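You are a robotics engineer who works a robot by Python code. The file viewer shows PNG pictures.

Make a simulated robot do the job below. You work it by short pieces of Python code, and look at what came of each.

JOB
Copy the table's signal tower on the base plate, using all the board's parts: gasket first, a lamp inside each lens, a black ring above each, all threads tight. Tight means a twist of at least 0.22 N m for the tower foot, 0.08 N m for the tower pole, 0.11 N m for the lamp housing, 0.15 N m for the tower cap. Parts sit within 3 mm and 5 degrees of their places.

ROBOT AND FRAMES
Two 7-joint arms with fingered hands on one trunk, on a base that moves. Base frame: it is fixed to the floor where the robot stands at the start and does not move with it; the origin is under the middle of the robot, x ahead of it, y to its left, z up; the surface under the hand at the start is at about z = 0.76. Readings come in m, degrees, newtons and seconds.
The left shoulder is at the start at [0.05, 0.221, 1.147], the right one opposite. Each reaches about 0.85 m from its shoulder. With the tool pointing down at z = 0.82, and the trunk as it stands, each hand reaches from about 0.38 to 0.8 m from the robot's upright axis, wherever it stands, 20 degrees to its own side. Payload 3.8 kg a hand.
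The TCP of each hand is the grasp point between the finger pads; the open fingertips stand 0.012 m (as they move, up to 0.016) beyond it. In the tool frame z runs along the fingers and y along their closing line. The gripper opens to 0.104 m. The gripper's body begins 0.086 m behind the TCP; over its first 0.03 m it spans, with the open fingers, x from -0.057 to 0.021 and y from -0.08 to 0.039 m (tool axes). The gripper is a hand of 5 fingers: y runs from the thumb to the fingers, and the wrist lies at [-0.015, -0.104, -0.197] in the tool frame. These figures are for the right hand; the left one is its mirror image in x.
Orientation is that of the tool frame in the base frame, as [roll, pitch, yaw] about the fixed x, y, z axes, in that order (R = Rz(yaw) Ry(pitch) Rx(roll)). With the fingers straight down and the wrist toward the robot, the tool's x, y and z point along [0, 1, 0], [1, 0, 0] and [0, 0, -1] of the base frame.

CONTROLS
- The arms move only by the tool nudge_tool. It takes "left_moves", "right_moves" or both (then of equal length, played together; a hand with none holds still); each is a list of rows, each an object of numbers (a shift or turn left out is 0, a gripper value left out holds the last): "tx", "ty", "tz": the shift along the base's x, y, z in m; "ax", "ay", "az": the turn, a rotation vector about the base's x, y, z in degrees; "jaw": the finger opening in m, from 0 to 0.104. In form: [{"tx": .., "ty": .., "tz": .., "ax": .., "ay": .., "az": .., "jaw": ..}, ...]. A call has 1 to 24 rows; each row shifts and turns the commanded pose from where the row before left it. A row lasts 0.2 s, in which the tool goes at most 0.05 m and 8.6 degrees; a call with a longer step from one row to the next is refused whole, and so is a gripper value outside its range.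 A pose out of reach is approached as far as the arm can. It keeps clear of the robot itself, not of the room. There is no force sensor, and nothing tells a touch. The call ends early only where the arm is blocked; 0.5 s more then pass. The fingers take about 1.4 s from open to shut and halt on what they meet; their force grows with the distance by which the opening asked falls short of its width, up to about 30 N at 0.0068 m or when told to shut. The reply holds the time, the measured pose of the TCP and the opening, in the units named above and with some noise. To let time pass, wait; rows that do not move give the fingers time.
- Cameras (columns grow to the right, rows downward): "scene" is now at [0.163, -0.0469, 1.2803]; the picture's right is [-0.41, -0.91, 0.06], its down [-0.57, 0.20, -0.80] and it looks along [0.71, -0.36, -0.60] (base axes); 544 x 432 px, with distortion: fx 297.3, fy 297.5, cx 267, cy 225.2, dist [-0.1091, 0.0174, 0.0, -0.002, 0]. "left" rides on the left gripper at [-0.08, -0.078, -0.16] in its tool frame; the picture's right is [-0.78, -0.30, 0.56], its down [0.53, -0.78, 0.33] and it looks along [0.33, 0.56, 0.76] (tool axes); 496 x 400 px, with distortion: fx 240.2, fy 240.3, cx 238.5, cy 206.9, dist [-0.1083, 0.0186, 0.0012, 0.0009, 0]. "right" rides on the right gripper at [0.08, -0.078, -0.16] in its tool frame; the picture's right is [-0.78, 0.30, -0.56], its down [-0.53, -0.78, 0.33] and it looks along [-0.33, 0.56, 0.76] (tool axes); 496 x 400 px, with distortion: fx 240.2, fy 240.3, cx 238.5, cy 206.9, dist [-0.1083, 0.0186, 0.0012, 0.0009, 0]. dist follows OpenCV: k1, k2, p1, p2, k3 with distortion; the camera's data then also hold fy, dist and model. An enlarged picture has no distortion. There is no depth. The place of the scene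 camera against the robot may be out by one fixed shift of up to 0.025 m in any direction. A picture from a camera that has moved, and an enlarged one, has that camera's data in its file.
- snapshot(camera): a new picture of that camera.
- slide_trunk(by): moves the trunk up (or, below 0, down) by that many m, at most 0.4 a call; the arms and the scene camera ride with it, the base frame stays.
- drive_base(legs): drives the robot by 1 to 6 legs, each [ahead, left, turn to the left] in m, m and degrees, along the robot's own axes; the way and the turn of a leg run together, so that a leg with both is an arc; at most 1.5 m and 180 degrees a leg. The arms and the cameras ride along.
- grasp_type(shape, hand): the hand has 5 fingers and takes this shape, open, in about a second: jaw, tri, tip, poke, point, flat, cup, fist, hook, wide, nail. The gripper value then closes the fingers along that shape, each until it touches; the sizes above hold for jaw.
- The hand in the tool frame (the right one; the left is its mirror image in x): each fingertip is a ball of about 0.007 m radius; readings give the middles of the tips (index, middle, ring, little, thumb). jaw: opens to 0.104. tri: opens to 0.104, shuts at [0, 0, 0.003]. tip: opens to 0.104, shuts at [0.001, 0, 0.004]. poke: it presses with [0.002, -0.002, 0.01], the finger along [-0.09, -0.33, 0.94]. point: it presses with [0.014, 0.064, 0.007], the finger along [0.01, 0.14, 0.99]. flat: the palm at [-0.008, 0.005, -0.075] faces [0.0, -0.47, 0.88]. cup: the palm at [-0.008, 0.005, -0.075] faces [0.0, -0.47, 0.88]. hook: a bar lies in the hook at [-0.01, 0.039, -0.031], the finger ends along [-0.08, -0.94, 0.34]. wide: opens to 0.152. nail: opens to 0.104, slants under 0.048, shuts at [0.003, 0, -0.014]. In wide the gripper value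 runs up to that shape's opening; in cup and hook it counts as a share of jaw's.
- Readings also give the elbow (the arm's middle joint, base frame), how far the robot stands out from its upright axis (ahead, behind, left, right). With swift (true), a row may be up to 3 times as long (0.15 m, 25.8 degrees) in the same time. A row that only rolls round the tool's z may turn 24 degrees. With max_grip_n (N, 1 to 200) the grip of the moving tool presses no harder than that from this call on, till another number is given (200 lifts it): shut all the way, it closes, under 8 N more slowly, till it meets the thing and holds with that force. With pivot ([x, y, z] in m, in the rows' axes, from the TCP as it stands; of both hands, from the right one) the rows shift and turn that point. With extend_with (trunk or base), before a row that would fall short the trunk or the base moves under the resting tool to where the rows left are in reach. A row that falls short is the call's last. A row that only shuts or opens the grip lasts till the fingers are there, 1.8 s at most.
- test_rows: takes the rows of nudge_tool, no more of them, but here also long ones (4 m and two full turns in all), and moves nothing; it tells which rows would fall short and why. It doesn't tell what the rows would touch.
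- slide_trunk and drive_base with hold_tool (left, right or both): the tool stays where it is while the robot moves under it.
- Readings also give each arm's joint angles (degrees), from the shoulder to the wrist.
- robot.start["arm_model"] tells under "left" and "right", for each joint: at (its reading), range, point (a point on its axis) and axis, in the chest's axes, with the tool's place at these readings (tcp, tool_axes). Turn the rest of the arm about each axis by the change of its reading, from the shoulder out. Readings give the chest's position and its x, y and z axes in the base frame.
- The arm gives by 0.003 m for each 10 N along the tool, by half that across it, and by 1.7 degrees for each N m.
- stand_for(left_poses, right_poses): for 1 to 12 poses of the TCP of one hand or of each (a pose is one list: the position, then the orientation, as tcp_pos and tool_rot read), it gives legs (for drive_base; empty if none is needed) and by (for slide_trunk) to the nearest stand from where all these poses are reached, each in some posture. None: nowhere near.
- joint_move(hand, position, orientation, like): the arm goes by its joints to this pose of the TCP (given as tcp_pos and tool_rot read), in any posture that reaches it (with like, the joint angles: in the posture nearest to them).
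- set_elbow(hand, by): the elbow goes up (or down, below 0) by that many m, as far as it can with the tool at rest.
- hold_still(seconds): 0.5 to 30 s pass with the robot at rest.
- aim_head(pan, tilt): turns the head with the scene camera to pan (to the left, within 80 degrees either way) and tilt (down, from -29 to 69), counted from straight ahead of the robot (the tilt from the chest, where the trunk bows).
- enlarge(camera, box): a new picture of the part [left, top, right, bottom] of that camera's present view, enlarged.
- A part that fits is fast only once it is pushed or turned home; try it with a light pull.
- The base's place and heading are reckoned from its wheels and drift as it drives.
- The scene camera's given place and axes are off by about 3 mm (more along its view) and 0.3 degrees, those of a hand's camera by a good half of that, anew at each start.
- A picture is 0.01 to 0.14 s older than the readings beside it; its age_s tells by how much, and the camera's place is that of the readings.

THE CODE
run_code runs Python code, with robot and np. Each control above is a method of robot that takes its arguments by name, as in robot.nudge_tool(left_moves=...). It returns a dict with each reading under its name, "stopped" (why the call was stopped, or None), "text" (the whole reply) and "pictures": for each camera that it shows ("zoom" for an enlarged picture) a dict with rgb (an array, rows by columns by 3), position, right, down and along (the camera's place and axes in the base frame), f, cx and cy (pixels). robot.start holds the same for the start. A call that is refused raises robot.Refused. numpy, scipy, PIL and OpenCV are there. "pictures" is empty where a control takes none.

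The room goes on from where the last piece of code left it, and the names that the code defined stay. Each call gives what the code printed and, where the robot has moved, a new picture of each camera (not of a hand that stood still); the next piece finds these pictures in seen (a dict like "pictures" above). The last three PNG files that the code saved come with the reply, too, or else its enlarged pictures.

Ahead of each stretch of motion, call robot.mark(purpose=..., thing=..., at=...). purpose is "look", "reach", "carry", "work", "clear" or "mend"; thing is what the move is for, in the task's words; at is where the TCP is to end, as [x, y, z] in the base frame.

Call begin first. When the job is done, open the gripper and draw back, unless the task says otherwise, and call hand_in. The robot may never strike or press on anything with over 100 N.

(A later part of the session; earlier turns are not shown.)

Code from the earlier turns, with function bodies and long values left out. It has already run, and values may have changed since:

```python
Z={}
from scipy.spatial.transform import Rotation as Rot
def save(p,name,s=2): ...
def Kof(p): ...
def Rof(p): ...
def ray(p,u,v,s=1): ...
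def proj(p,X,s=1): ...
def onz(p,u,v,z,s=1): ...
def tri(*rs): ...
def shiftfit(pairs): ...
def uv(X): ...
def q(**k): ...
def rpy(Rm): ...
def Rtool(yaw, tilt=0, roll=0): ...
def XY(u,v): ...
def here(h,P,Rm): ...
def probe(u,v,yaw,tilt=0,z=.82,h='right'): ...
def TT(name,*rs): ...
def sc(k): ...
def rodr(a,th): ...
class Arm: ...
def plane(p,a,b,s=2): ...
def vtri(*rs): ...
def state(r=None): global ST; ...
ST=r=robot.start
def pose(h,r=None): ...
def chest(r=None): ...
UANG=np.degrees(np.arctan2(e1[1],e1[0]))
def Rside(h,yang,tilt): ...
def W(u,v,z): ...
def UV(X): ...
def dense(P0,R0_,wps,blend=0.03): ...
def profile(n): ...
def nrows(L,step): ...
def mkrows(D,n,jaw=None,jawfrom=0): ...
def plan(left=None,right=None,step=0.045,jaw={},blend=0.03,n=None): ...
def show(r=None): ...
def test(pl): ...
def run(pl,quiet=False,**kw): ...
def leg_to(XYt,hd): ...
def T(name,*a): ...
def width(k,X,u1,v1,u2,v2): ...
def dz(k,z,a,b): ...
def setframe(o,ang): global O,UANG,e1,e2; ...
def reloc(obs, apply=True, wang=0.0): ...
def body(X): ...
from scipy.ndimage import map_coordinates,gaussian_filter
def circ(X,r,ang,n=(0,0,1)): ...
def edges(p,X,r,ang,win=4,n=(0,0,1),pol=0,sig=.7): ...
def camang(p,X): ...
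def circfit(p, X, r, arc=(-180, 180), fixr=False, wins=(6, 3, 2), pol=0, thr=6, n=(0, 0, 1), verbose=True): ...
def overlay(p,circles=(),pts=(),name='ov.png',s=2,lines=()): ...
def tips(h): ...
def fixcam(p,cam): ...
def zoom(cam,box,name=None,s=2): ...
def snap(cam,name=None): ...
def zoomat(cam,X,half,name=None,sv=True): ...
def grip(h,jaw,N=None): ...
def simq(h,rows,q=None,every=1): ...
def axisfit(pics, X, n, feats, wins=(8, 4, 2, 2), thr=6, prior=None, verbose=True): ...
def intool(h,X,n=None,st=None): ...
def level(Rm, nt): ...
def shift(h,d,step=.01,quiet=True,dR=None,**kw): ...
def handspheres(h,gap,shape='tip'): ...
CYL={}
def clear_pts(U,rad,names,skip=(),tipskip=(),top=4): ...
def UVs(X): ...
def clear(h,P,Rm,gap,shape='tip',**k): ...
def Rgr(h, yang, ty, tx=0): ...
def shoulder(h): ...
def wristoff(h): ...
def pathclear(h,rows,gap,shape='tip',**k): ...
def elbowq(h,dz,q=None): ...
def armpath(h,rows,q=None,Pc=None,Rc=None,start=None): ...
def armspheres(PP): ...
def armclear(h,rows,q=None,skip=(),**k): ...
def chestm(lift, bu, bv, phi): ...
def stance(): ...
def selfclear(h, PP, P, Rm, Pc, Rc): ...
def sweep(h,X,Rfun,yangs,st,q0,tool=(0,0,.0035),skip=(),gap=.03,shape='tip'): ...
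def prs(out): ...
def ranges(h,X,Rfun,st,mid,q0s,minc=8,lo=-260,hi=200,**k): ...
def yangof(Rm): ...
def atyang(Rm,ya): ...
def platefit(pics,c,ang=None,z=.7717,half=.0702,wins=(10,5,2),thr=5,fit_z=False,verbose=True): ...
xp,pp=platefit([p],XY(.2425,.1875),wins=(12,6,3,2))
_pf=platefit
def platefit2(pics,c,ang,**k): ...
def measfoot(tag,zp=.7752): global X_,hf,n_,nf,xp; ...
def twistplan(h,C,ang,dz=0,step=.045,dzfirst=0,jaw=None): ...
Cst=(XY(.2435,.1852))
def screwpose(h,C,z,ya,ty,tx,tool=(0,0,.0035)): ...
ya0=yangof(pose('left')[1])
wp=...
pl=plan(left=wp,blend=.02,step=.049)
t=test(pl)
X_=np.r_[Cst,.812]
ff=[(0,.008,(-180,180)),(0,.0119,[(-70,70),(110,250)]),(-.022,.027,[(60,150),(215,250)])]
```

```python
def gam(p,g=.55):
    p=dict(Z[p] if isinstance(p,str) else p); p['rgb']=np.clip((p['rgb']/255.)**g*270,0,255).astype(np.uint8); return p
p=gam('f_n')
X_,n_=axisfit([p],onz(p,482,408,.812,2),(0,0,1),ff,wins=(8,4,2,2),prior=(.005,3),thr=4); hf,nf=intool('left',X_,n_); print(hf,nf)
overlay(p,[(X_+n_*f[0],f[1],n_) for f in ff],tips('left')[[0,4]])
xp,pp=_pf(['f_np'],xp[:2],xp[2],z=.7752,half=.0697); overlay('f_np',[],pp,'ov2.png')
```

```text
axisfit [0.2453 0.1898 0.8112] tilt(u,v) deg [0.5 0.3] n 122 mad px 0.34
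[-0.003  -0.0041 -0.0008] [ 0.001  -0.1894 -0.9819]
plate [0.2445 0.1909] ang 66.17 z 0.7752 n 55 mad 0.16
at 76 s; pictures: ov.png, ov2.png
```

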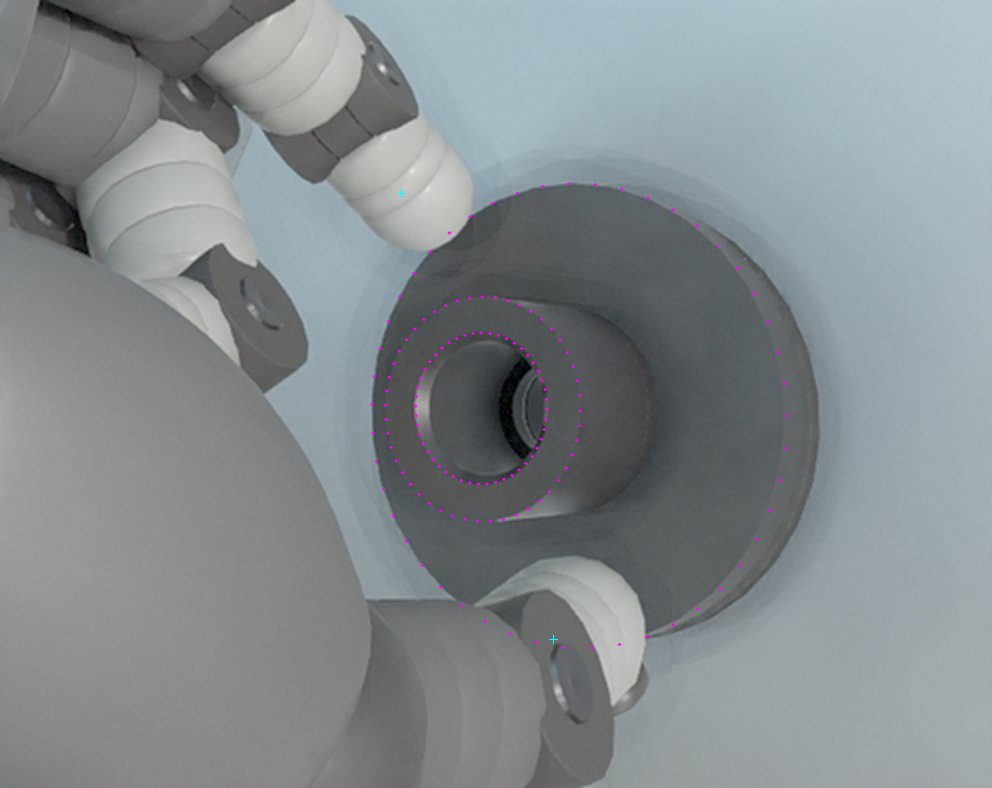

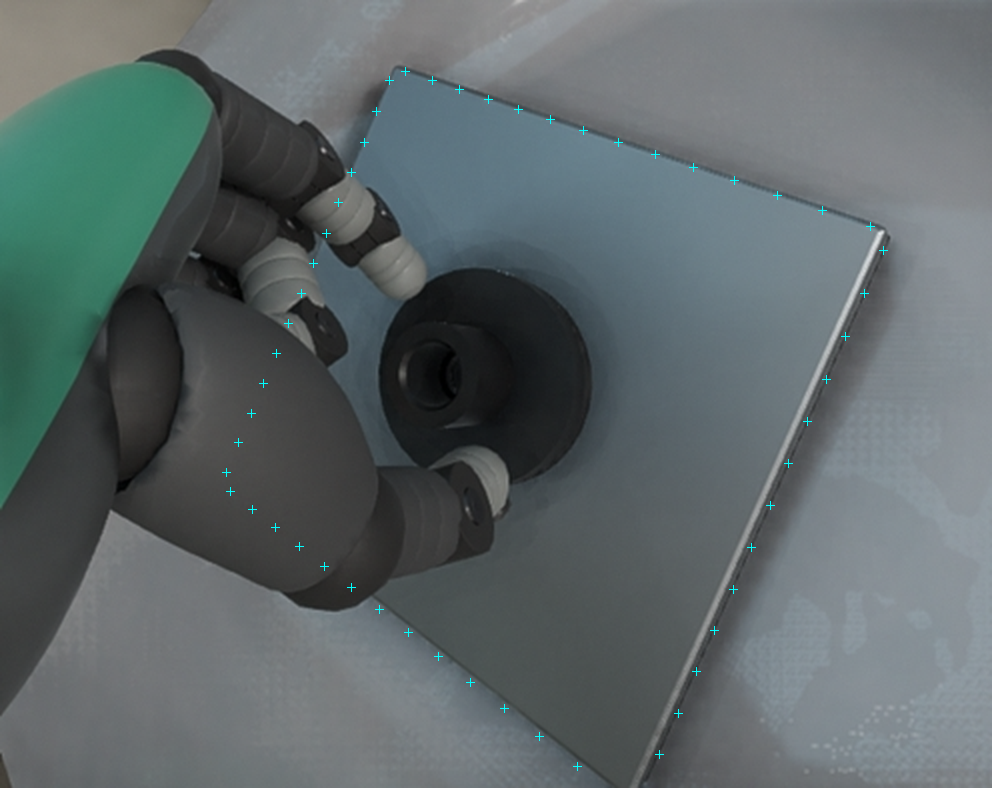

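```python
Cst=XY(.2447,.187); DL=np.array([0,.0025,0])
P,Rm=pose('left'); Pn=np.r_[X_[:2],X_[2]-.0085]-Rm@[0,0,.0035]
print(UV(Pn),UV(Pn+Rm@(np.array([0,0,.0035])+DL)),clear('left',Pn,Rm,.04,top=2))
run(plan(left=[(Pn,None)],n=2),quiet=True)
grip('left',0,12)
pl=twistplan('left',Cst,-216,dz=-.001,step=.049); t=test(pl); print(len(pl['left_moves']),t[:200],armclear('left',pl['left_moves']),pathclear('left',pl['left_moves'],.02,skip=['newfoot','newfl']))
simq('left',pl['left_moves'],every=4)
```

```text
[0.2455 0.1892 0.8062] [0.2458 0.1874 0.8023] [(0.6, 'newfl', 'tip'), (4.0, 'newfoot', 'tip')]
left gap 0.0223 tips [[-0.001, 0.0183, 0.0036], [0.0079, -0.0032, -0.0487], [0.0, -0.0169, 0.0033]] None
28 every row is in reach
left fingertips at the last pose, as now bent (base frame): [[0.557, -0.115, 0.797], [0.569, -0.122, 0.854], [0.573, -0.138, 0.862], [0.575, -0.149, 0.868], [0.591, -0.111, 0.805 ([(25.0, 'table', 'shoulder', 0), (40.7, 'screen', 'elbow', 0), (48.6, 'turn', 'wr', 0), (81.2, 'model', 'shoulder', 0)], 'maxerr 0.0002', 'lim', [69.0, 15.0, 102.0, 5.0, 35.0, 8.0, 33.0], 'q', [101.0, 93.0, -44.0, 115.0, 129.0, -107.0, -73.0], 'el', [0.112, -0.082, 0.885]) [(18.4, 'plate', 'tip', 25), (23.5, 'turn', 'cam', 6), (31.4, 'table', 'tip', 25), (74.0, 'box', 'little', 15), (76.2, 'model', 'cam', 12)]
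0 [0.245 0.189 0.806] [ 44. 131.   5. 129. 116. -99. 138.] el [ 0.05  -0.033  1.064] wr [0.214 0.249 1.02 ] e 0.0002
4 [0.244 0.189 0.806] [ 56. 122.  -2. 136. 105. -97. 110.] el [ 0.043 -0.072  1.021] wr [0.187 0.224 1.02 ] e 0.0000
8 [0.243 0.188 0.806] [ 77. 117. -18. 139. 100. -89.  76.] el [ 0.025 -0.102  0.975] wr [0.176 0.187 1.02 ] e 0.0000
12 [0.243 0.187 0.806] [ 91. 118. -33. 137. 105. -79.  38.] el [ 0.005 -0.116  0.951] wr [0.186 0.15  1.02 ] e 0.0000
16 [0.243 0.186 0.805] [ 98. 115. -41. 132. 115. -77.   0.] el [ 0.014 -0.119  0.929] wr [0.215 0.125 1.02 ] e 0.0000
20 [0.244 0.185 0.805] [101. 108. -45. 124. 124. -85. -33.] el [ 0.046 -0.113  0.911] wr [0.253 0.119 1.019] e 0.0000
24 [0.245 0.185 0.805] [101.  98. -45. 117. 129. -98. -60.] el [ 0.089 -0.096  0.895] wr [0.288 0.135 1.019] e 0.0000
27 [0.245 0.185 0.805] [ 102.   93.  -45.  115.  129. -107.  -73.] el [ 0.113 -0.082  0.885] wr [0.302 0.151 1.019] e 0.0001
at 78 s; pictures: scene, left
```

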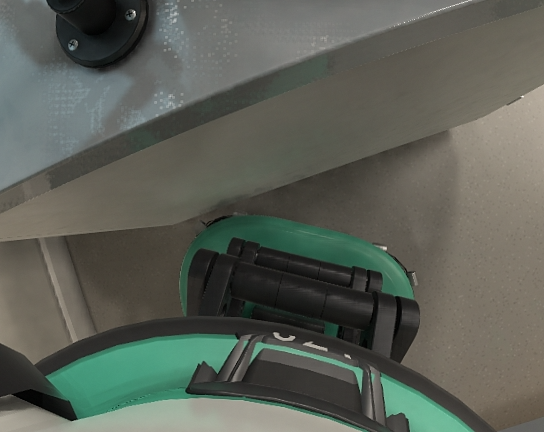

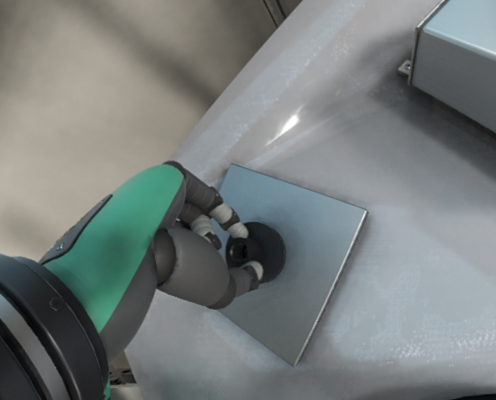

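```python
def twistrows(h,ang,dz=0,tool=None,C=None,rate=8.5):
    P,Rm=pose(h)
    if C is None: C=P+Rm@np.array(tool)
    C=np.r_[C[:2],0]; n=int(np.ceil(abs(ang)/rate-1e-6)); w=np.ones(n)
    if n<=22 and n>=2: w=np.r_[.5,np.ones(n-1),.5]
    fr=np.r_[0,np.cumsum(w)]/w.sum(); rows=[]; Q=P.copy()
    for k in range(1,len(fr)):
        Qn=C+Rot.from_euler('z',ang*fr[k],degrees=True).apply(P-C)+[0,0,dz*fr[k]]; d=Qn-Q; Q=Qn
        rows.append(dict(tx=round(float(d[0]),6),ty=round(float(d[1]),6),tz=round(float(d[2]),6),ax=0.,ay=0.,az=round(float(ang*(fr[k]-fr[k-1])),4)))
    return {h+'_moves':rows}
PIV=np.array([0,0,.0035])+DL
def measfoot(tag):
    global X_,n_,xp,hf,nf
    P,Rm=pose('left'); p=gam(zoomat('left',P+Rm@hf-[0,0,.012],.045,tag,sv=False)); X_,n_=axisfit([p],P+Rm@hf,(0,0,1),ff,wins=(14,8,4,2,2),prior=(.005,2),thr=4); hf,nf=intool('left',X_,n_)
    p2=zoomat('left',W(.2445,.187,.773),.1,tag+'p',sv=False); xp,pp=platefit2([p2],X_[:2],xp[2],wins=(10,5,3,2))
    print('in tool',hf,'yang',round(yangof(Rm),1))
    overlay(p,[(X_+n_*f[0],f[1],n_) for f in ff],[]); return X_
hf=np.array([0,-.0015,-.005]); measfoot('f_o')
run(twistrows('left',-204,dz=-.001,tool=PIV))
measfoot('f_p');
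```

```text
axisfit [0.2454 0.1894 0.8124] tilt(u,v) deg [1.  0.5] n 119 mad px 0.31
plate [0.2447 0.1885] ang 66.99 z 0.7752 n 58 mad 0.42
in tool [-0.0003 -0.0017 -0.0061] yang 77.7
left uvz [0.2437 0.1843 0.8055] rot [-169.3, -0.5, -70.9] gap 0.0193 q [98.0, 96.3, -41.8, 116.1, 129.5, -101.3, -65.0] elbow [ 0.0976 -0.0924  0.8938]
right uvz [-0.1101  0.8412  0.8653] rot [179.9, -0.1, 24.7] gap 0.1036 q [86.7, 122.9, -28.2, 126.2, 112.8, -67.6, 18.2] elbow [-0.5064  0.6973  0.9699]
t 83.2 base uv [-0.3006  0.2694] hd -65.2 chest [0.1249, 0.0127, 0.8874] pitch 31.0 trunk [0.002, 0.458] out [0.536, 0.362, 0.578, 0.549] stopped None
axisfit [0.2452 0.186  0.8116] tilt(u,v) deg [-0.1 -0. ] n 133 mad px 0.26
plate [0.2456 0.1857] ang 66.84 z 0.7752 n 54 mad 0.34
in tool [ 0.0022 -0.0007 -0.0061] yang -127.1
at 83 s; pictures: scene, left, ov.png
```

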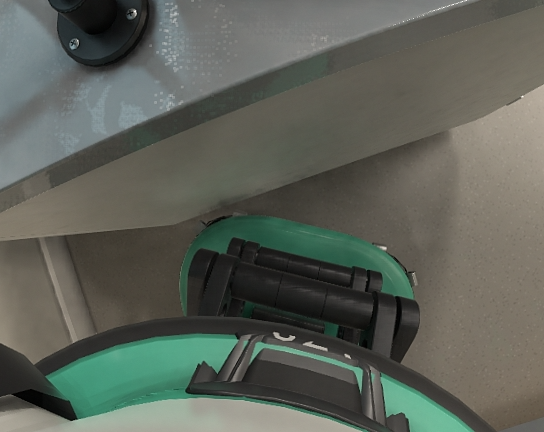

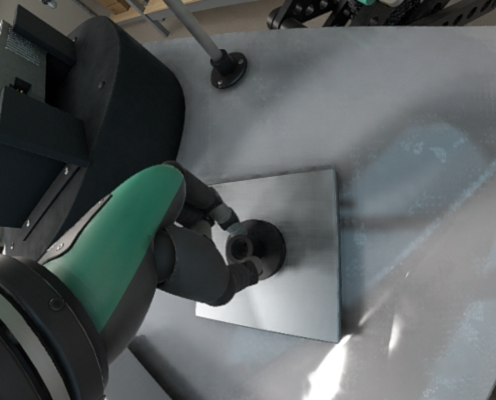

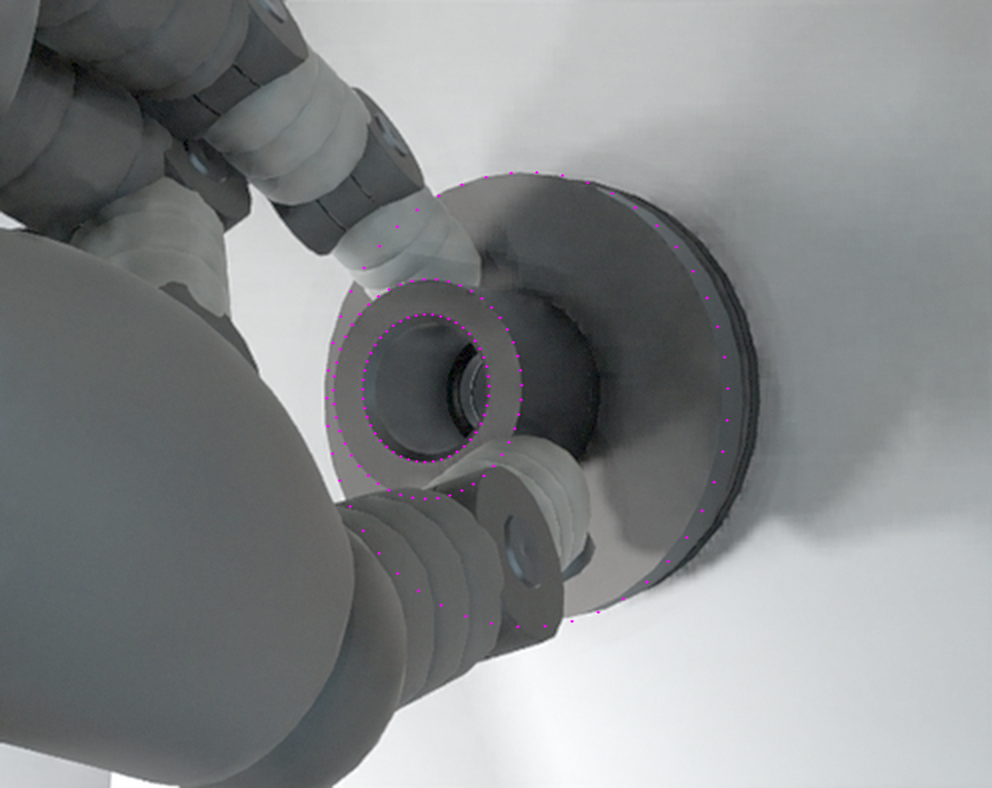

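```python
def relh(p,X,xp,zp=.7752):
    o=p['position']; d=X-o; s=((xp[:2]-o[:2])@d[:2])/(d[:2]@d[:2]); return (o+s*d)[2]-zp
def plate4(p,c,ang):
    return _pf([p],c,ang,z=.7752,half=.0697,wins=(10,5,3,2),verbose=False)[0]
print('h',relh(Z['f_p'],X_,xp))
def stroke(h,ang,N,gap,dz,tool,up=0.,check=None):
    grip(h,gap)
    run(twistrows(h,ang,dz=up,tool=tool),quiet=True)
    if check: check()
    grip(h,0,N)
    run(twistrows(h,-ang,dz=dz,tool=tool),quiet=True)
stroke('left',204,12,.036,-.001,PIV,up=.0015)
show(); measfoot('f_q'); print('h',relh(Z['f_q'],X_,xp))
```

```text
h 0.036581498406952684
left gap 0.0387 tips [[0.0002, 0.0261, 0.0041], [0.0089, -0.0038, -0.0478], [-0.0008, -0.0261, 0.0027]] None
left gap 0.0219 tips [[-0.0013, 0.0175, 0.0043], [0.0084, -0.0042, -0.0489], [0.0004, -0.017, 0.0033]] None
left uvz [0.2438 0.1866 0.8099] rot [-169.2, -0.2, -70.5] gap 0.0198 q [98.6, 95.4, -41.5, 115.7, 129.2, -102.1, -63.6] elbow [ 0.1026 -0.0915  0.8923]
right uvz [-0.1099  0.8408  0.8648] rot [179.9, -0.1, 24.7] gap 0.1036 q [86.7, 122.9, -28.2, 126.2, 112.8, -67.7, 18.2] elbow [-0.5064  0.6973  0.9699]
t 96.7 base uv [-0.3006  0.2694] hd -65.2 chest [0.1252, 0.0131, 0.8877] pitch 31.0 trunk [0.002, 0.458] out [0.536, 0.362, 0.578, 0.549] stopped None
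axisfit [0.2432 0.1846 0.8205] tilt(u,v) deg [-1.  -2.1] n 49 mad px 0.32
plate [0.2441 0.1849] ang 66.60 z 0.7752 n 51 mad 0.25
in tool [-0.0016 -0.0032 -0.0102] yang -126.8
h 0.04426464342815539
at 97 s; pictures: scene, left, ov.png
```

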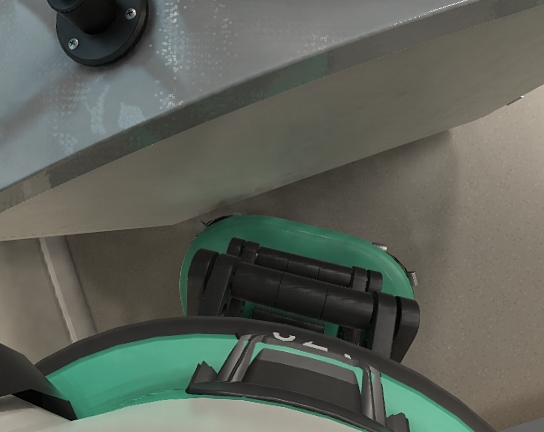

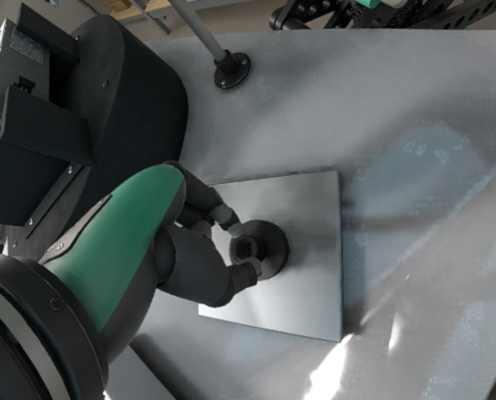

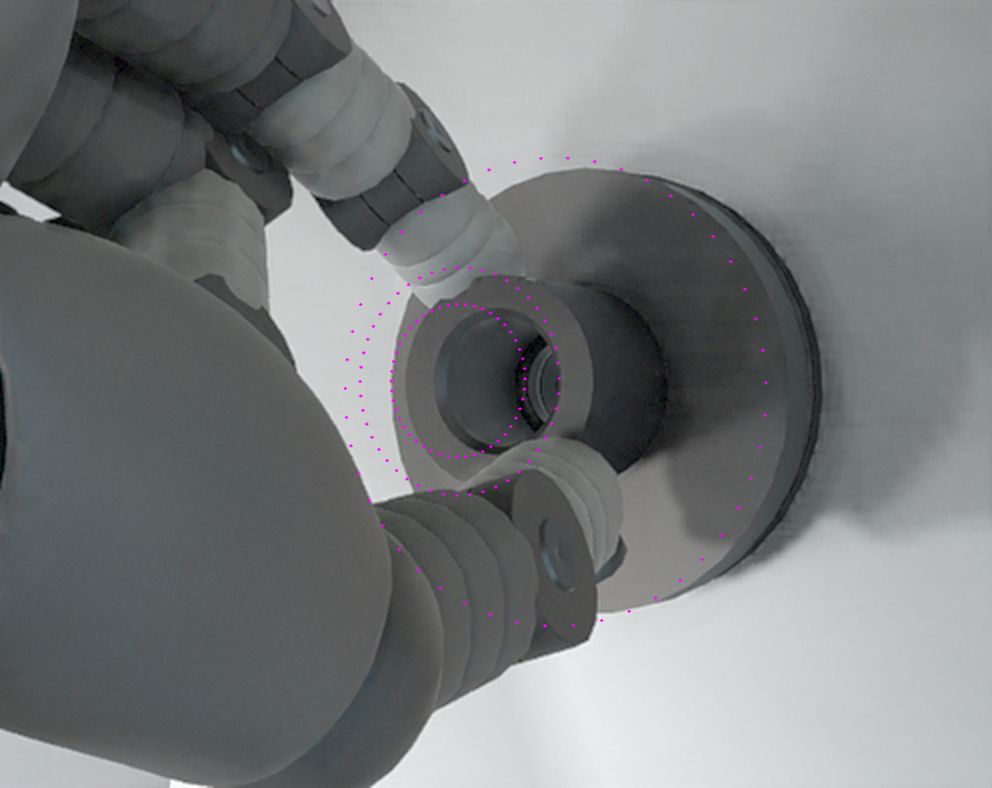

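```python
def coarse(p,X,n,feats,rng=40,cap=12):
    img=gaussian_filter(p['rgb'].astype(float),(1.3,1.3,0)); gy,gx=np.gradient(img,axis=(0,1)); C=[];N=[]
    for f in feats:
        arcs=f[2] if isinstance(f[2][0],(list,tuple)) else [f[2]]
        ang=camang(p,X)+np.radians(np.concatenate([np.arange(a_,b_,6.) for a_,b_ in arcs]))
        c=proj(p,circ(X+np.array(n)*f[0],f[1],ang,n));tg=proj(p,circ(X+np.array(n)*f[0],f[1],ang+1e-3,n))-c;tg/=np.linalg.norm(tg,axis=1)[:,None];C.append(c);N.append(np.c_[tg[:,1],-tg[:,0]])
    C=np.vstack(C);N=np.vstack(N); d=np.arange(-rng,rng+1,1); DX,DY=np.meshgrid(d,d)
    xi=np.clip(np.round(C[:,0,None,None]+DX).astype(int),0,img.shape[1]-1); yi=np.clip(np.round(C[:,1,None,None]+DY).astype(int),0,img.shape[0]-1)
    gn=np.linalg.norm(gx[yi,xi]*N[:,0,None,None,None]+gy[yi,xi]*N[:,1,None,None,None],axis=-1); gt=np.linalg.norm(gx[yi,xi]*N[:,1,None,None,None]-gy[yi,xi]*N[:,0,None,None,None],axis=-1)
    sc_=np.minimum(np.maximum(gn-gt,0),cap/3).mean(0); j=np.unravel_index(sc_.argmax(),sc_.shape)
    c0=proj(p,X)[0]; o,dd=ray(p,c0[0]+DX[j],c0[1]+DY[j]); return o+dd*np.linalg.norm(X-o)
def fitpart(p,X,n,feats,tiltprior=3,rng=40,thr=4,posprior=.005,verbose=True):
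    X=coarse(p,np.array(X,float),np.array(n,float),feats,rng); return axisfit([p],X,n,feats,wins=(6,4,2,2),prior=(posprior,tiltprior),thr=thr,verbose=verbose)
def measfoot(tag,new=True):
    global X_,n_,xp,hf,nf
    if new: zoomat('left',np.r_[Cst,.80],.045,tag,sv=False); zoomat('left',np.r_[Cst,.773],.1,tag+'p',sv=False)
    p=gam(tag); X_,n_=fitpart(p,np.r_[Cst,.810],(0,0,1),ff,1); hf,nf=intool('left',X_,n_,p['ST'])
    xp=plate4(Z[tag+'p'],X_[:2],xp[2])
    print('in tool',hf,'yang',round(yangof(pose('left',p['ST'])[1]),1),'plate',uv(xp[:2]),'%.2f'%xp[2],'h %.2f'%(1000*relh(p,X_,xp)))
    overlay(p,[(X_+n_*f[0],f[1],n_) for f in ff],[]); return X_
for t_ in ['f_n','f_o','f_p','f_q']: measfoot(t_,False)
p=zoomat('left',np.r_[Cst,.785],.03,'f_r',sv=False); save(gam(p),'f_r.png')
```

```text
axisfit [0.2453 0.1898 0.8112] tilt(u,v) deg [0.5 0.3] n 122 mad px 0.34
in tool [-0.003  -0.0041 -0.0008] yang 77.6 plate [0.2457 0.1904] 66.19 h 37.28
axisfit [0.2454 0.1894 0.8124] tilt(u,v) deg [1.  0.5] n 116 mad px 0.31
in tool [-0.0003 -0.0018 -0.0061] yang 77.7 plate [0.2447 0.1886] 66.98 h 35.47
axisfit [0.2452 0.186  0.8116] tilt(u,v) deg [-0.1 -0. ] n 133 mad px 0.25
in tool [ 0.0022 -0.0007 -0.0061] yang -127.1 plate [0.2457 0.1857] 66.81 h 36.50
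axisfit [0.2433 0.1853 0.8106] tilt(u,v) deg [0.1 0.2] n 123 mad px 0.23
in tool [-0.0012 -0.0009 -0.0005] yang -126.8 plate [0.244  0.1847] 66.60 h 35.88
at 97 s; pictures: ov.png, f_r.png
```

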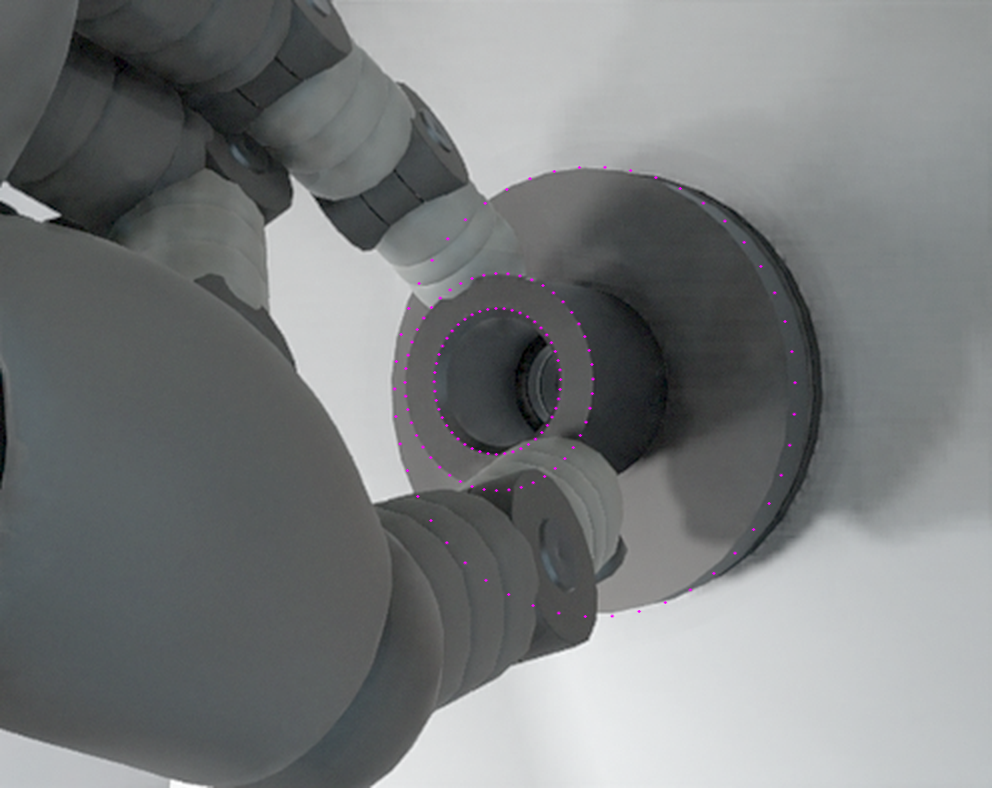

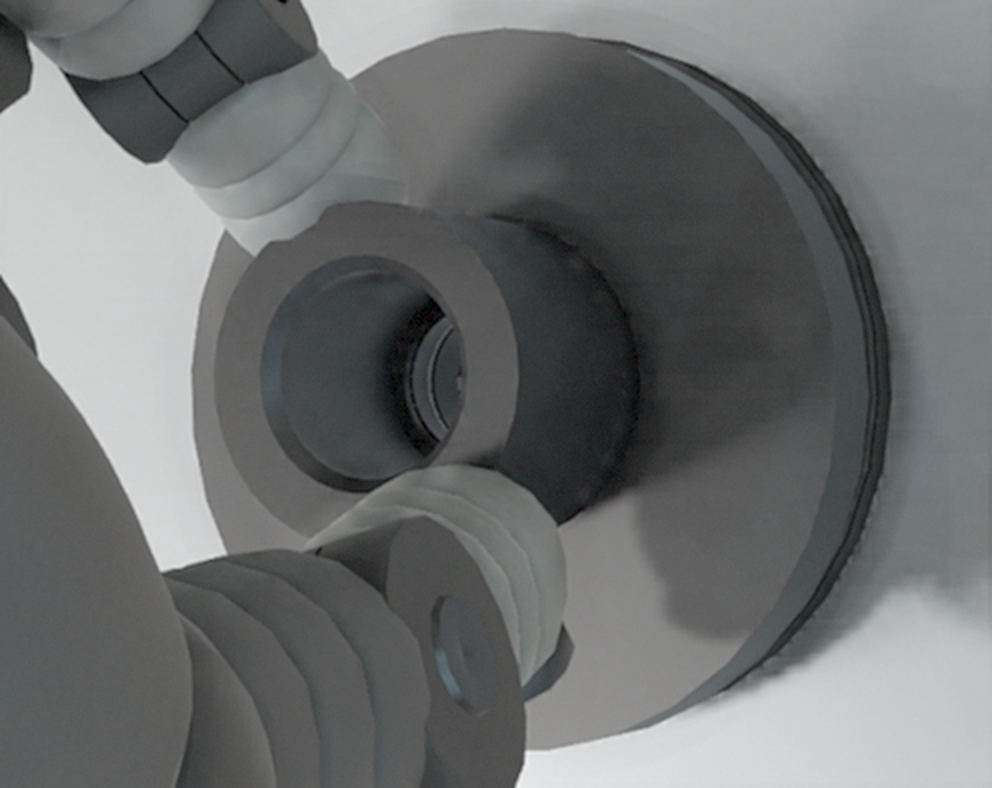

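```python
def windback(h,C,z,ya,tool,rate=8.5):
    # turn about the pinch point to closing-line angle ya, ending with the pinch point at (C,z)
    P,Rm=pose(h); ang=(ya-yangof(Rm))%360; pl=twistrows(h,ang,tool=tool,rate=rate); rows=pl[h+'_moves']
    d=np.r_[C[:2],z]-(P+Rm@tool)
    for r_ in rows:
        f=r_['az']/ang
        for k,v in zip(['tx','ty','tz'],d): r_[k]=round(r_[k]+float(v*f),6)
    return run(pl,quiet=True)
def footstroke(ztop,N=12,tag='f_s',ang=203):
    grip('left',.036)
    windback('left',Cst,ztop-.0075,76,PIV)
    P,Rm=pose('left'); print('pinch',UV(P+Rm@PIV))
    grip('left',0,N)
    run(twistrows('left',-ang,dz=-.0008,tool=PIV),quiet=True)
    P,Rm=pose('left'); print('pinch',UV(P+Rm@PIV),ST['left_finger_gap'])
    measfoot(tag); p=zoomat('left',np.r_[Cst,.785],.03,tag+'z',sv=False); save(gam(p),'ov.png')
footstroke(.8106)
```

```text
left gap 0.0366 tips [[0.0001, 0.0248, 0.0031], [0.0086, -0.0036, -0.0475], [0.0004, -0.0256, 0.003]] None
pinch [0.244  0.1886 0.8021]
left gap 0.0178 tips [[-0.0004, 0.0175, 0.004], [0.0082, -0.0043, -0.053], [-0.0001, -0.0161, 0.003]] None
pinch [0.2427 0.188  0.8014] 0.0149
axisfit [0.244  0.1857 0.8105] tilt(u,v) deg [0.2 0.3] n 138 mad px 0.23
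in tool [-0.0004 -0.0018 -0.005 ] yang -127.0 plate [0.2445 0.1857] 66.86 h 34.94
at 110 s; pictures: scene, left, ov.png
```

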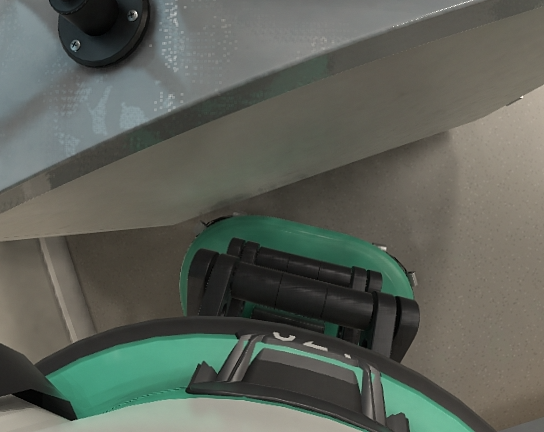

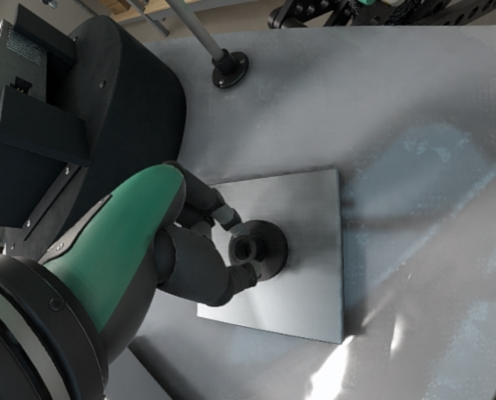

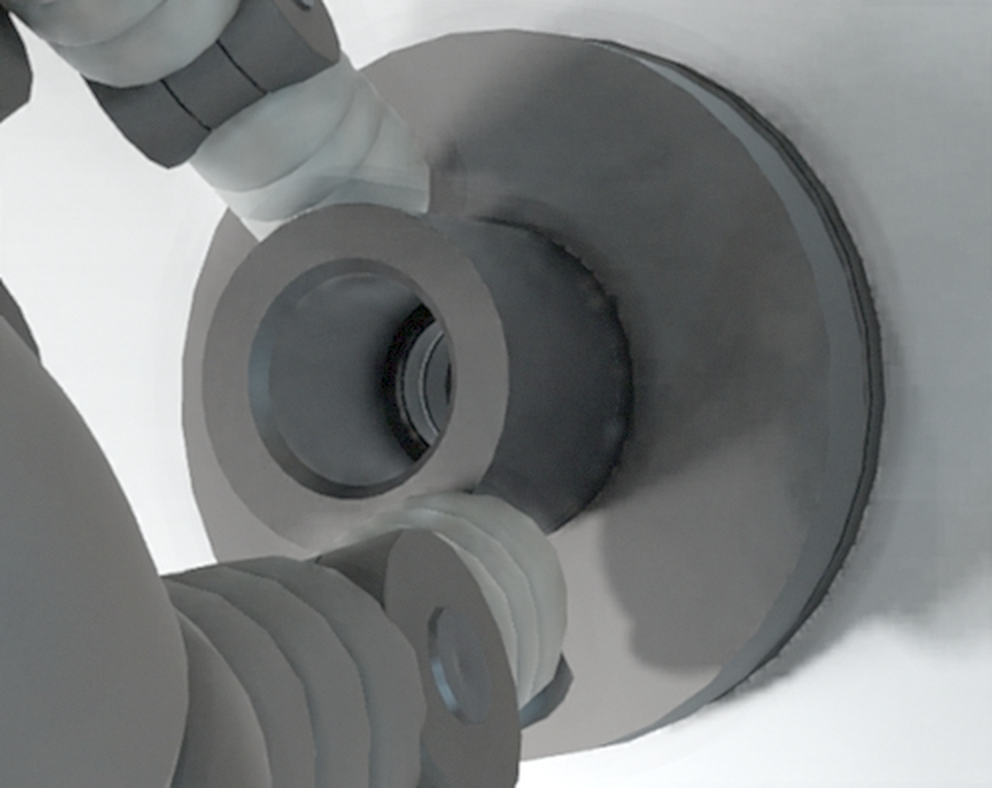

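```python
def relyaw(tag=None):
    global xp
    p=zoomat('left',np.r_[Cst,.773],.1,tag or 'tmp',sv=False); xp=plate4(p,xp[:2],xp[2]); v=yangof(pose('left')[1])+xp[2]
    print('plate',uv(xp[:2]),'ang %.2f rel yaw %.2f'%(xp[2],v),'tips x',ST['left_fingertips'][0][0],ST['left_fingertips'][4][0]); return v
footstroke(.8098,N=18,tag='f_t'); relyaw()
```

```text
left gap 0.036 tips [[-0.0005, 0.0253, 0.0033], [0.0081, -0.0041, -0.0477], [0.0002, -0.0255, 0.0026]] None
pinch [0.2437 0.1886 0.8026]
left gap 0.0196 tips [[-0.0002, 0.0177, 0.0039], [0.0075, -0.0038, -0.0544], [0.0014, -0.0137, 0.0029]] None
pinch [0.2438 0.1879 0.8013] 0.0181
axisfit [0.2438 0.1856 0.8101] tilt(u,v) deg [0.2 0.7] n 139 mad px 0.26
in tool [-0.0014 -0.001  -0.0048] yang -127.2 plate [0.2442 0.1865] 66.50 h 33.06
plate [0.2443 0.1861] ang 66.83 rel yaw -60.39 tips x -0.0002 0.0004
at 124 s; pictures: scene, ov.png
```

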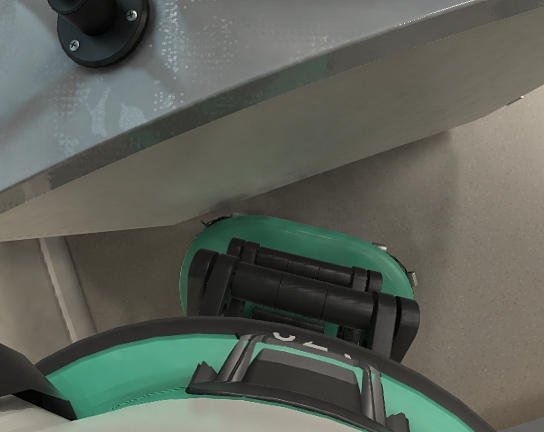

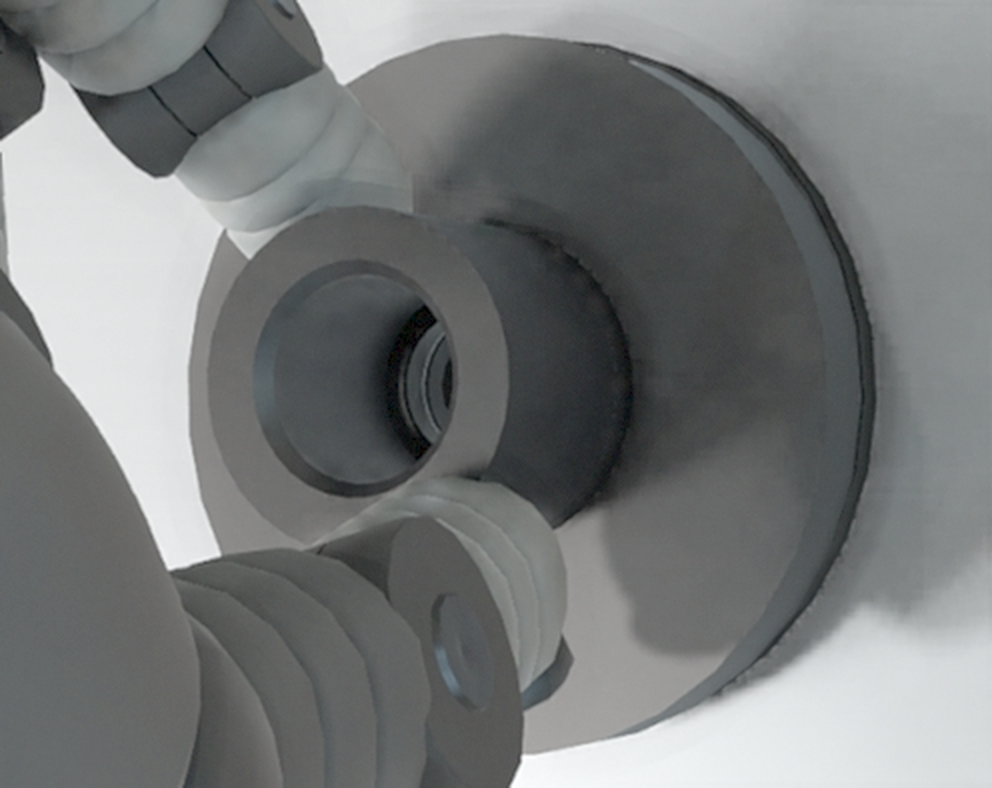

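```python
def phase(p,X,r,arcs,Ns=(24,32,40,48),win=3,thr=8,verbose=True):
    p=Z[p] if isinstance(p,str) else p
    ang=camang(p,X)+np.radians(np.concatenate([np.arange(a_,b_,.5) for a_,b_ in arcs]))
    E,w=edges(p,X,r,ang,win); m=w>thr; E=E[m]
    Dn=np.c_[(E[:,0]-p['cx'])/p['f'],(E[:,1]-p['cy'])/p['f'],np.ones(len(E))]@Rof(p).T; Q=p['position']+Dn*((X[2]-p['position'][2])/Dn[:,2])[:,None]
    th=np.arctan2(Q[:,1]-X[1],Q[:,0]-X[0]); rr=np.linalg.norm(Q[:,:2]-X[:2],axis=1)*1000; out={}
    for N in Ns:
        A=np.c_[np.ones(len(th)),np.cos(th),np.sin(th),np.cos(2*th),np.sin(2*th),np.cos(N*th),np.sin(N*th)]; wt=np.ones(len(th))
        for _ in range(6):
            c=np.linalg.lstsq(A*wt[:,None],rr*wt,rcond=None)[0]; e=rr-A@c; wt=1/np.sqrt(1+(e/.04)**2)
        out[N]=(round(float(np.hypot(c[5],c[6])),3),round(float((np.degrees(np.arctan2(c[6],c[5]))/N)%(360/N)),2),round(float(np.median(abs(e))),3))
    if verbose: print(len(th),out)
    return out
def footphase(tag):
    p=gam(tag); X,n=fitpart(p,np.r_[Cst,.810],(0,0,1),ff,1,verbose=False); Xc,rc=circfit(p,X-[0,0,.022],.027,arc=[(85,125),(170,205),(250,275)],wins=(4,3),verbose=False)
    return phase(p,Xc,rc,[(80,125),(165,210),(250,280)])
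for t_ in ['f_r','f_sz','f_tz']: footphase(t_)
```

```text
178 {24: (0.004, 13.83, 0.03), 32: (0.051, 0.88, 0.014), 40: (0.005, 6.2, 0.029), 48: (0.009, 4.57, 0.027)}
170 {24: (0.004, 12.19, 0.026), 32: (0.052, 8.85, 0.013), 40: (0.007, 5.51, 0.026), 48: (0.011, 2.24, 0.024)}
178 {24: (0.002, 12.36, 0.03), 32: (0.052, 10.66, 0.014), 40: (0.005, 8.85, 0.03), 48: (0.001, 1.15, 0.03)}
at 124 s; pictures: none, as the robot has not moved
```

```python
robot.mark(purpose='work',thing='tower foot',at=list(np.r_[Cst,.805]))
grip('left',.036); windback('left',Cst,.8095-.0075,40,PIV); grip('left',0,28)
def chk(tag):
    zoomat('left',np.r_[Cst,.785],.03,tag,sv=False); ph=footphase(tag)[32]; relyaw(); return ph[1],xp[2]
ph0,a0=chk('k0')
for i in range(4):
    run(twistrows('left',-39.4,dz=-.0001,tool=PIV),quiet=True)
    ph,a1=chk('k%d'%(i+1)); d=(ph-ph0+5.625)%11.25-5.625; ph0=ph; print('step',i,'phase change %.2f'%d,'gap',ST['left_finger_gap'])
    if abs(a1-66.6)>2.5: print('plate turned'); break
    if abs(d)<1.2: break
save(gam('k%d'%(i+1)),'ov.png')
```

```text
left gap 0.0357 tips [[-0.0006, 0.0257, 0.0041], [0.0091, -0.0037, -0.0478], [0.0004, -0.0265, 0.0019]] None
left gap 0.0241 tips [[-0.0053, 0.0174, 0.0031], [0.0096, -0.0042, -0.0488], [0.0011, -0.0152, 0.0019]] None
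167 {24: (0.007, 2.04, 0.026), 32: (0.052, 10.32, 0.014), 40: (0.009, 4.87, 0.027), 48: (0.002, 6.07, 0.027)}
plate [0.2446 0.1884] ang 66.47 rel yaw 106.51 tips x -0.0053 0.0011
183 {24: (0.008, 4.09, 0.027), 32: (0.049, 2.74, 0.015), 40: (0.002, 8.1, 0.03), 48: (0.003, 3.54, 0.03)}
plate [0.2422 0.1881] ang 66.45 rel yaw 67.26 tips x 0.0001 -0.001
step 0 phase change 3.67 gap 0.0214
183 {24: (0.006, 10.88, 0.031), 32: (0.053, 8.07, 0.014), 40: (0.002, 0.26, 0.032), 48: (0.003, 6.83, 0.031)}
plate [0.2424 0.1882] ang 66.63 rel yaw 27.73 tips x 0.0011 -0.001
step 1 phase change 5.33 gap 0.0218
186 {24: (0.005, 3.72, 0.026), 32: (0.052, 6.2, 0.015), 40: (0.005, 8.27, 0.027), 48: (0.002, 5.21, 0.027)}
plate [0.2442 0.1858] ang 66.29 rel yaw -11.94 tips x 0.0004 0.0006
step 2 phase change -1.87 gap 0.022
193 {24: (0.008, 4.72, 0.031), 32: (0.052, 4.33, 0.015), 40: (0.01, 5.29, 0.029), 48: (0.007, 4.01, 0.03)}
plate [0.2431 0.1846] ang 66.51 rel yaw -51.21 tips x -0.001 0.0016
step 3 phase change -1.87 gap 0.0197
at 138 s; pictures: scene, left, ov.png
```

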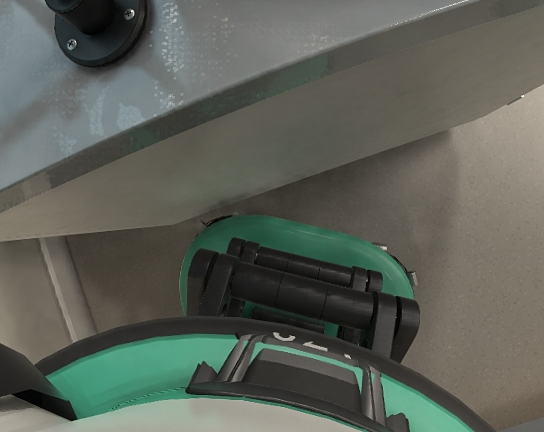

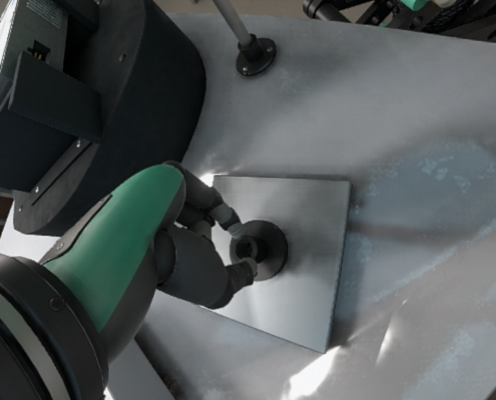

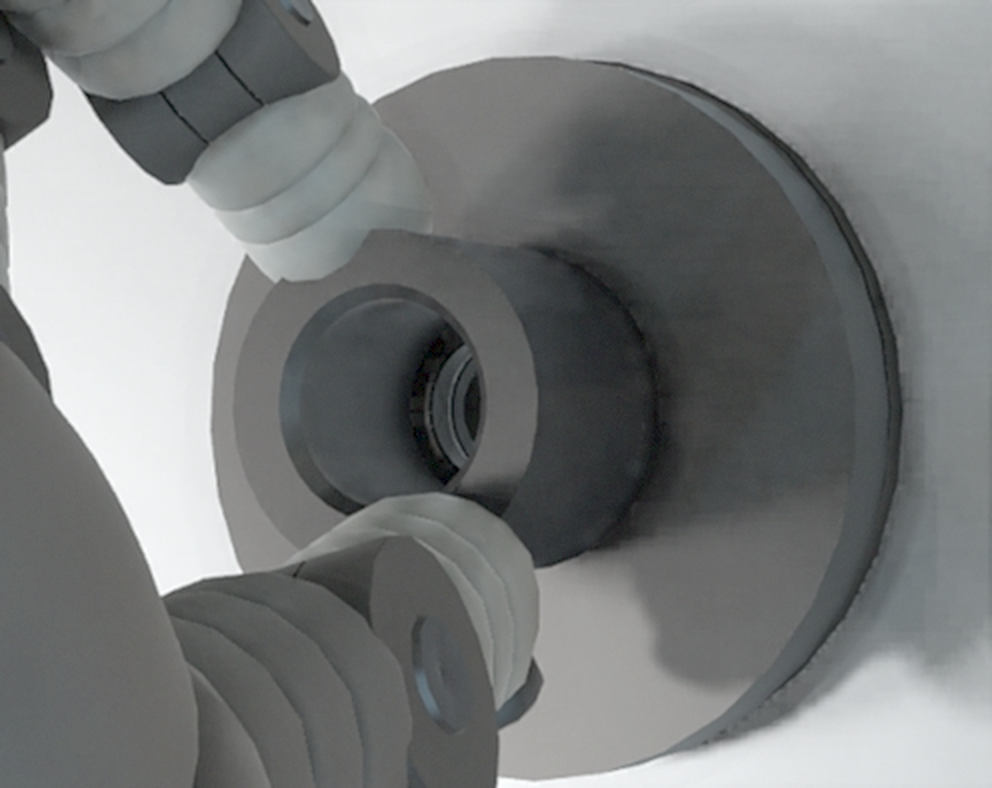

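```python
run(twistrows('left',-4.5,tool=PIV),quiet=True)
ph,a1=chk('k5'); print('phase change %.2f'%((ph-ph0+5.625)%11.25-5.625)); ph0=ph; print(ST['left_fingertips'])
```

```text
198 {24: (0.017, 13.97, 0.026), 32: (0.05, 8.79, 0.014), 40: (0.015, 5.57, 0.026), 48: (0.007, 5.36, 0.026)}
plate [0.2438 0.1864] ang 66.46 rel yaw -55.88 tips x -0.0005 0.0011
phase change 4.46
[[-0.0005, 0.0157, 0.0042], [0.0091, -0.0023, -0.0588], [0.0244, -0.0043, -0.066], [0.037, -0.0049, -0.0713], [0.0011, -0.0069, 0.0006]]
at 139 s; pictures: scene, left, 472_zoom.png, 474_zoom.png
```

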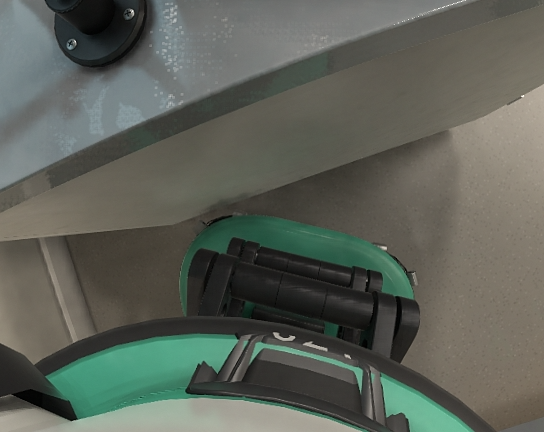

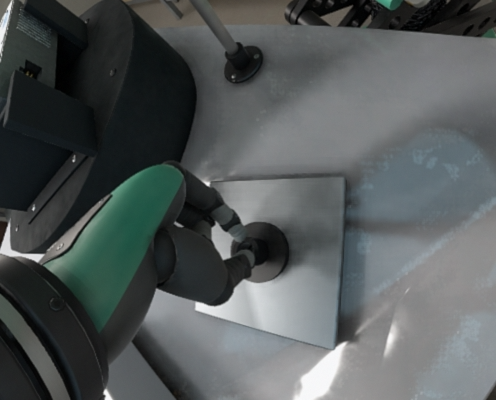

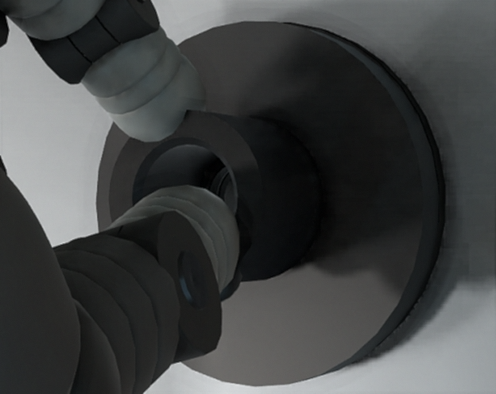

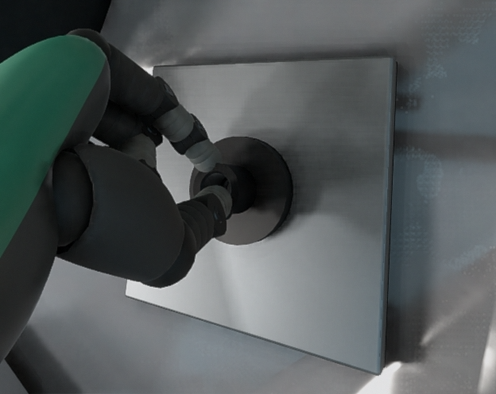

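```python
robot.mark(purpose='mend',thing='tower foot',at=list(np.r_[Cst,.801]))
grip('left',.04); ph0,a0=chk('k6'); measfoot('f_u')
r=robot.grasp_type(shape='tri',hand='left'); state(r)
CYL['newfoot']=(.2447,.187,.012,.776,.809); CYL['newfl']=(.2447,.187,.027,.776,.787)
print(ranges('left',np.r_[Cst,.798],lambda y:Rgr('left',y,0,-3),stance(),-100,[ST['left_joint angles']],skip=['newfoot','newfl'],shape='tri'))
```

```text
left gap 0.0412 tips [[0.0002, 0.0272, 0.0044], [0.0098, -0.0039, -0.0472], [-0.0002, -0.0285, 0.003]] None
190 {24: (0.012, 12.16, 0.037), 32: (0.056, 8.0, 0.013), 40: (0.01, 0.63, 0.034), 48: (0.006, 5.11, 0.035)}
plate [0.2449 0.1878] ang 65.02 rel yaw -57.33 tips x 0.0002 -0.0002
axisfit [0.2438 0.1849 0.8082] tilt(u,v) deg [-0.2 -0. ] n 143 mad px 0.24
in tool [-0.0016 -0.0016 -0.0015] yang -122.4 plate [0.2406 0.1784] 64.97 h 46.22
[([(-150, 'ik'), (-20, 'ik')], [98.0, 110.0, -47.0, 120.0, 135.0, -83.0, -52.0])]
at 142 s; pictures: scene, left, ov.png
```

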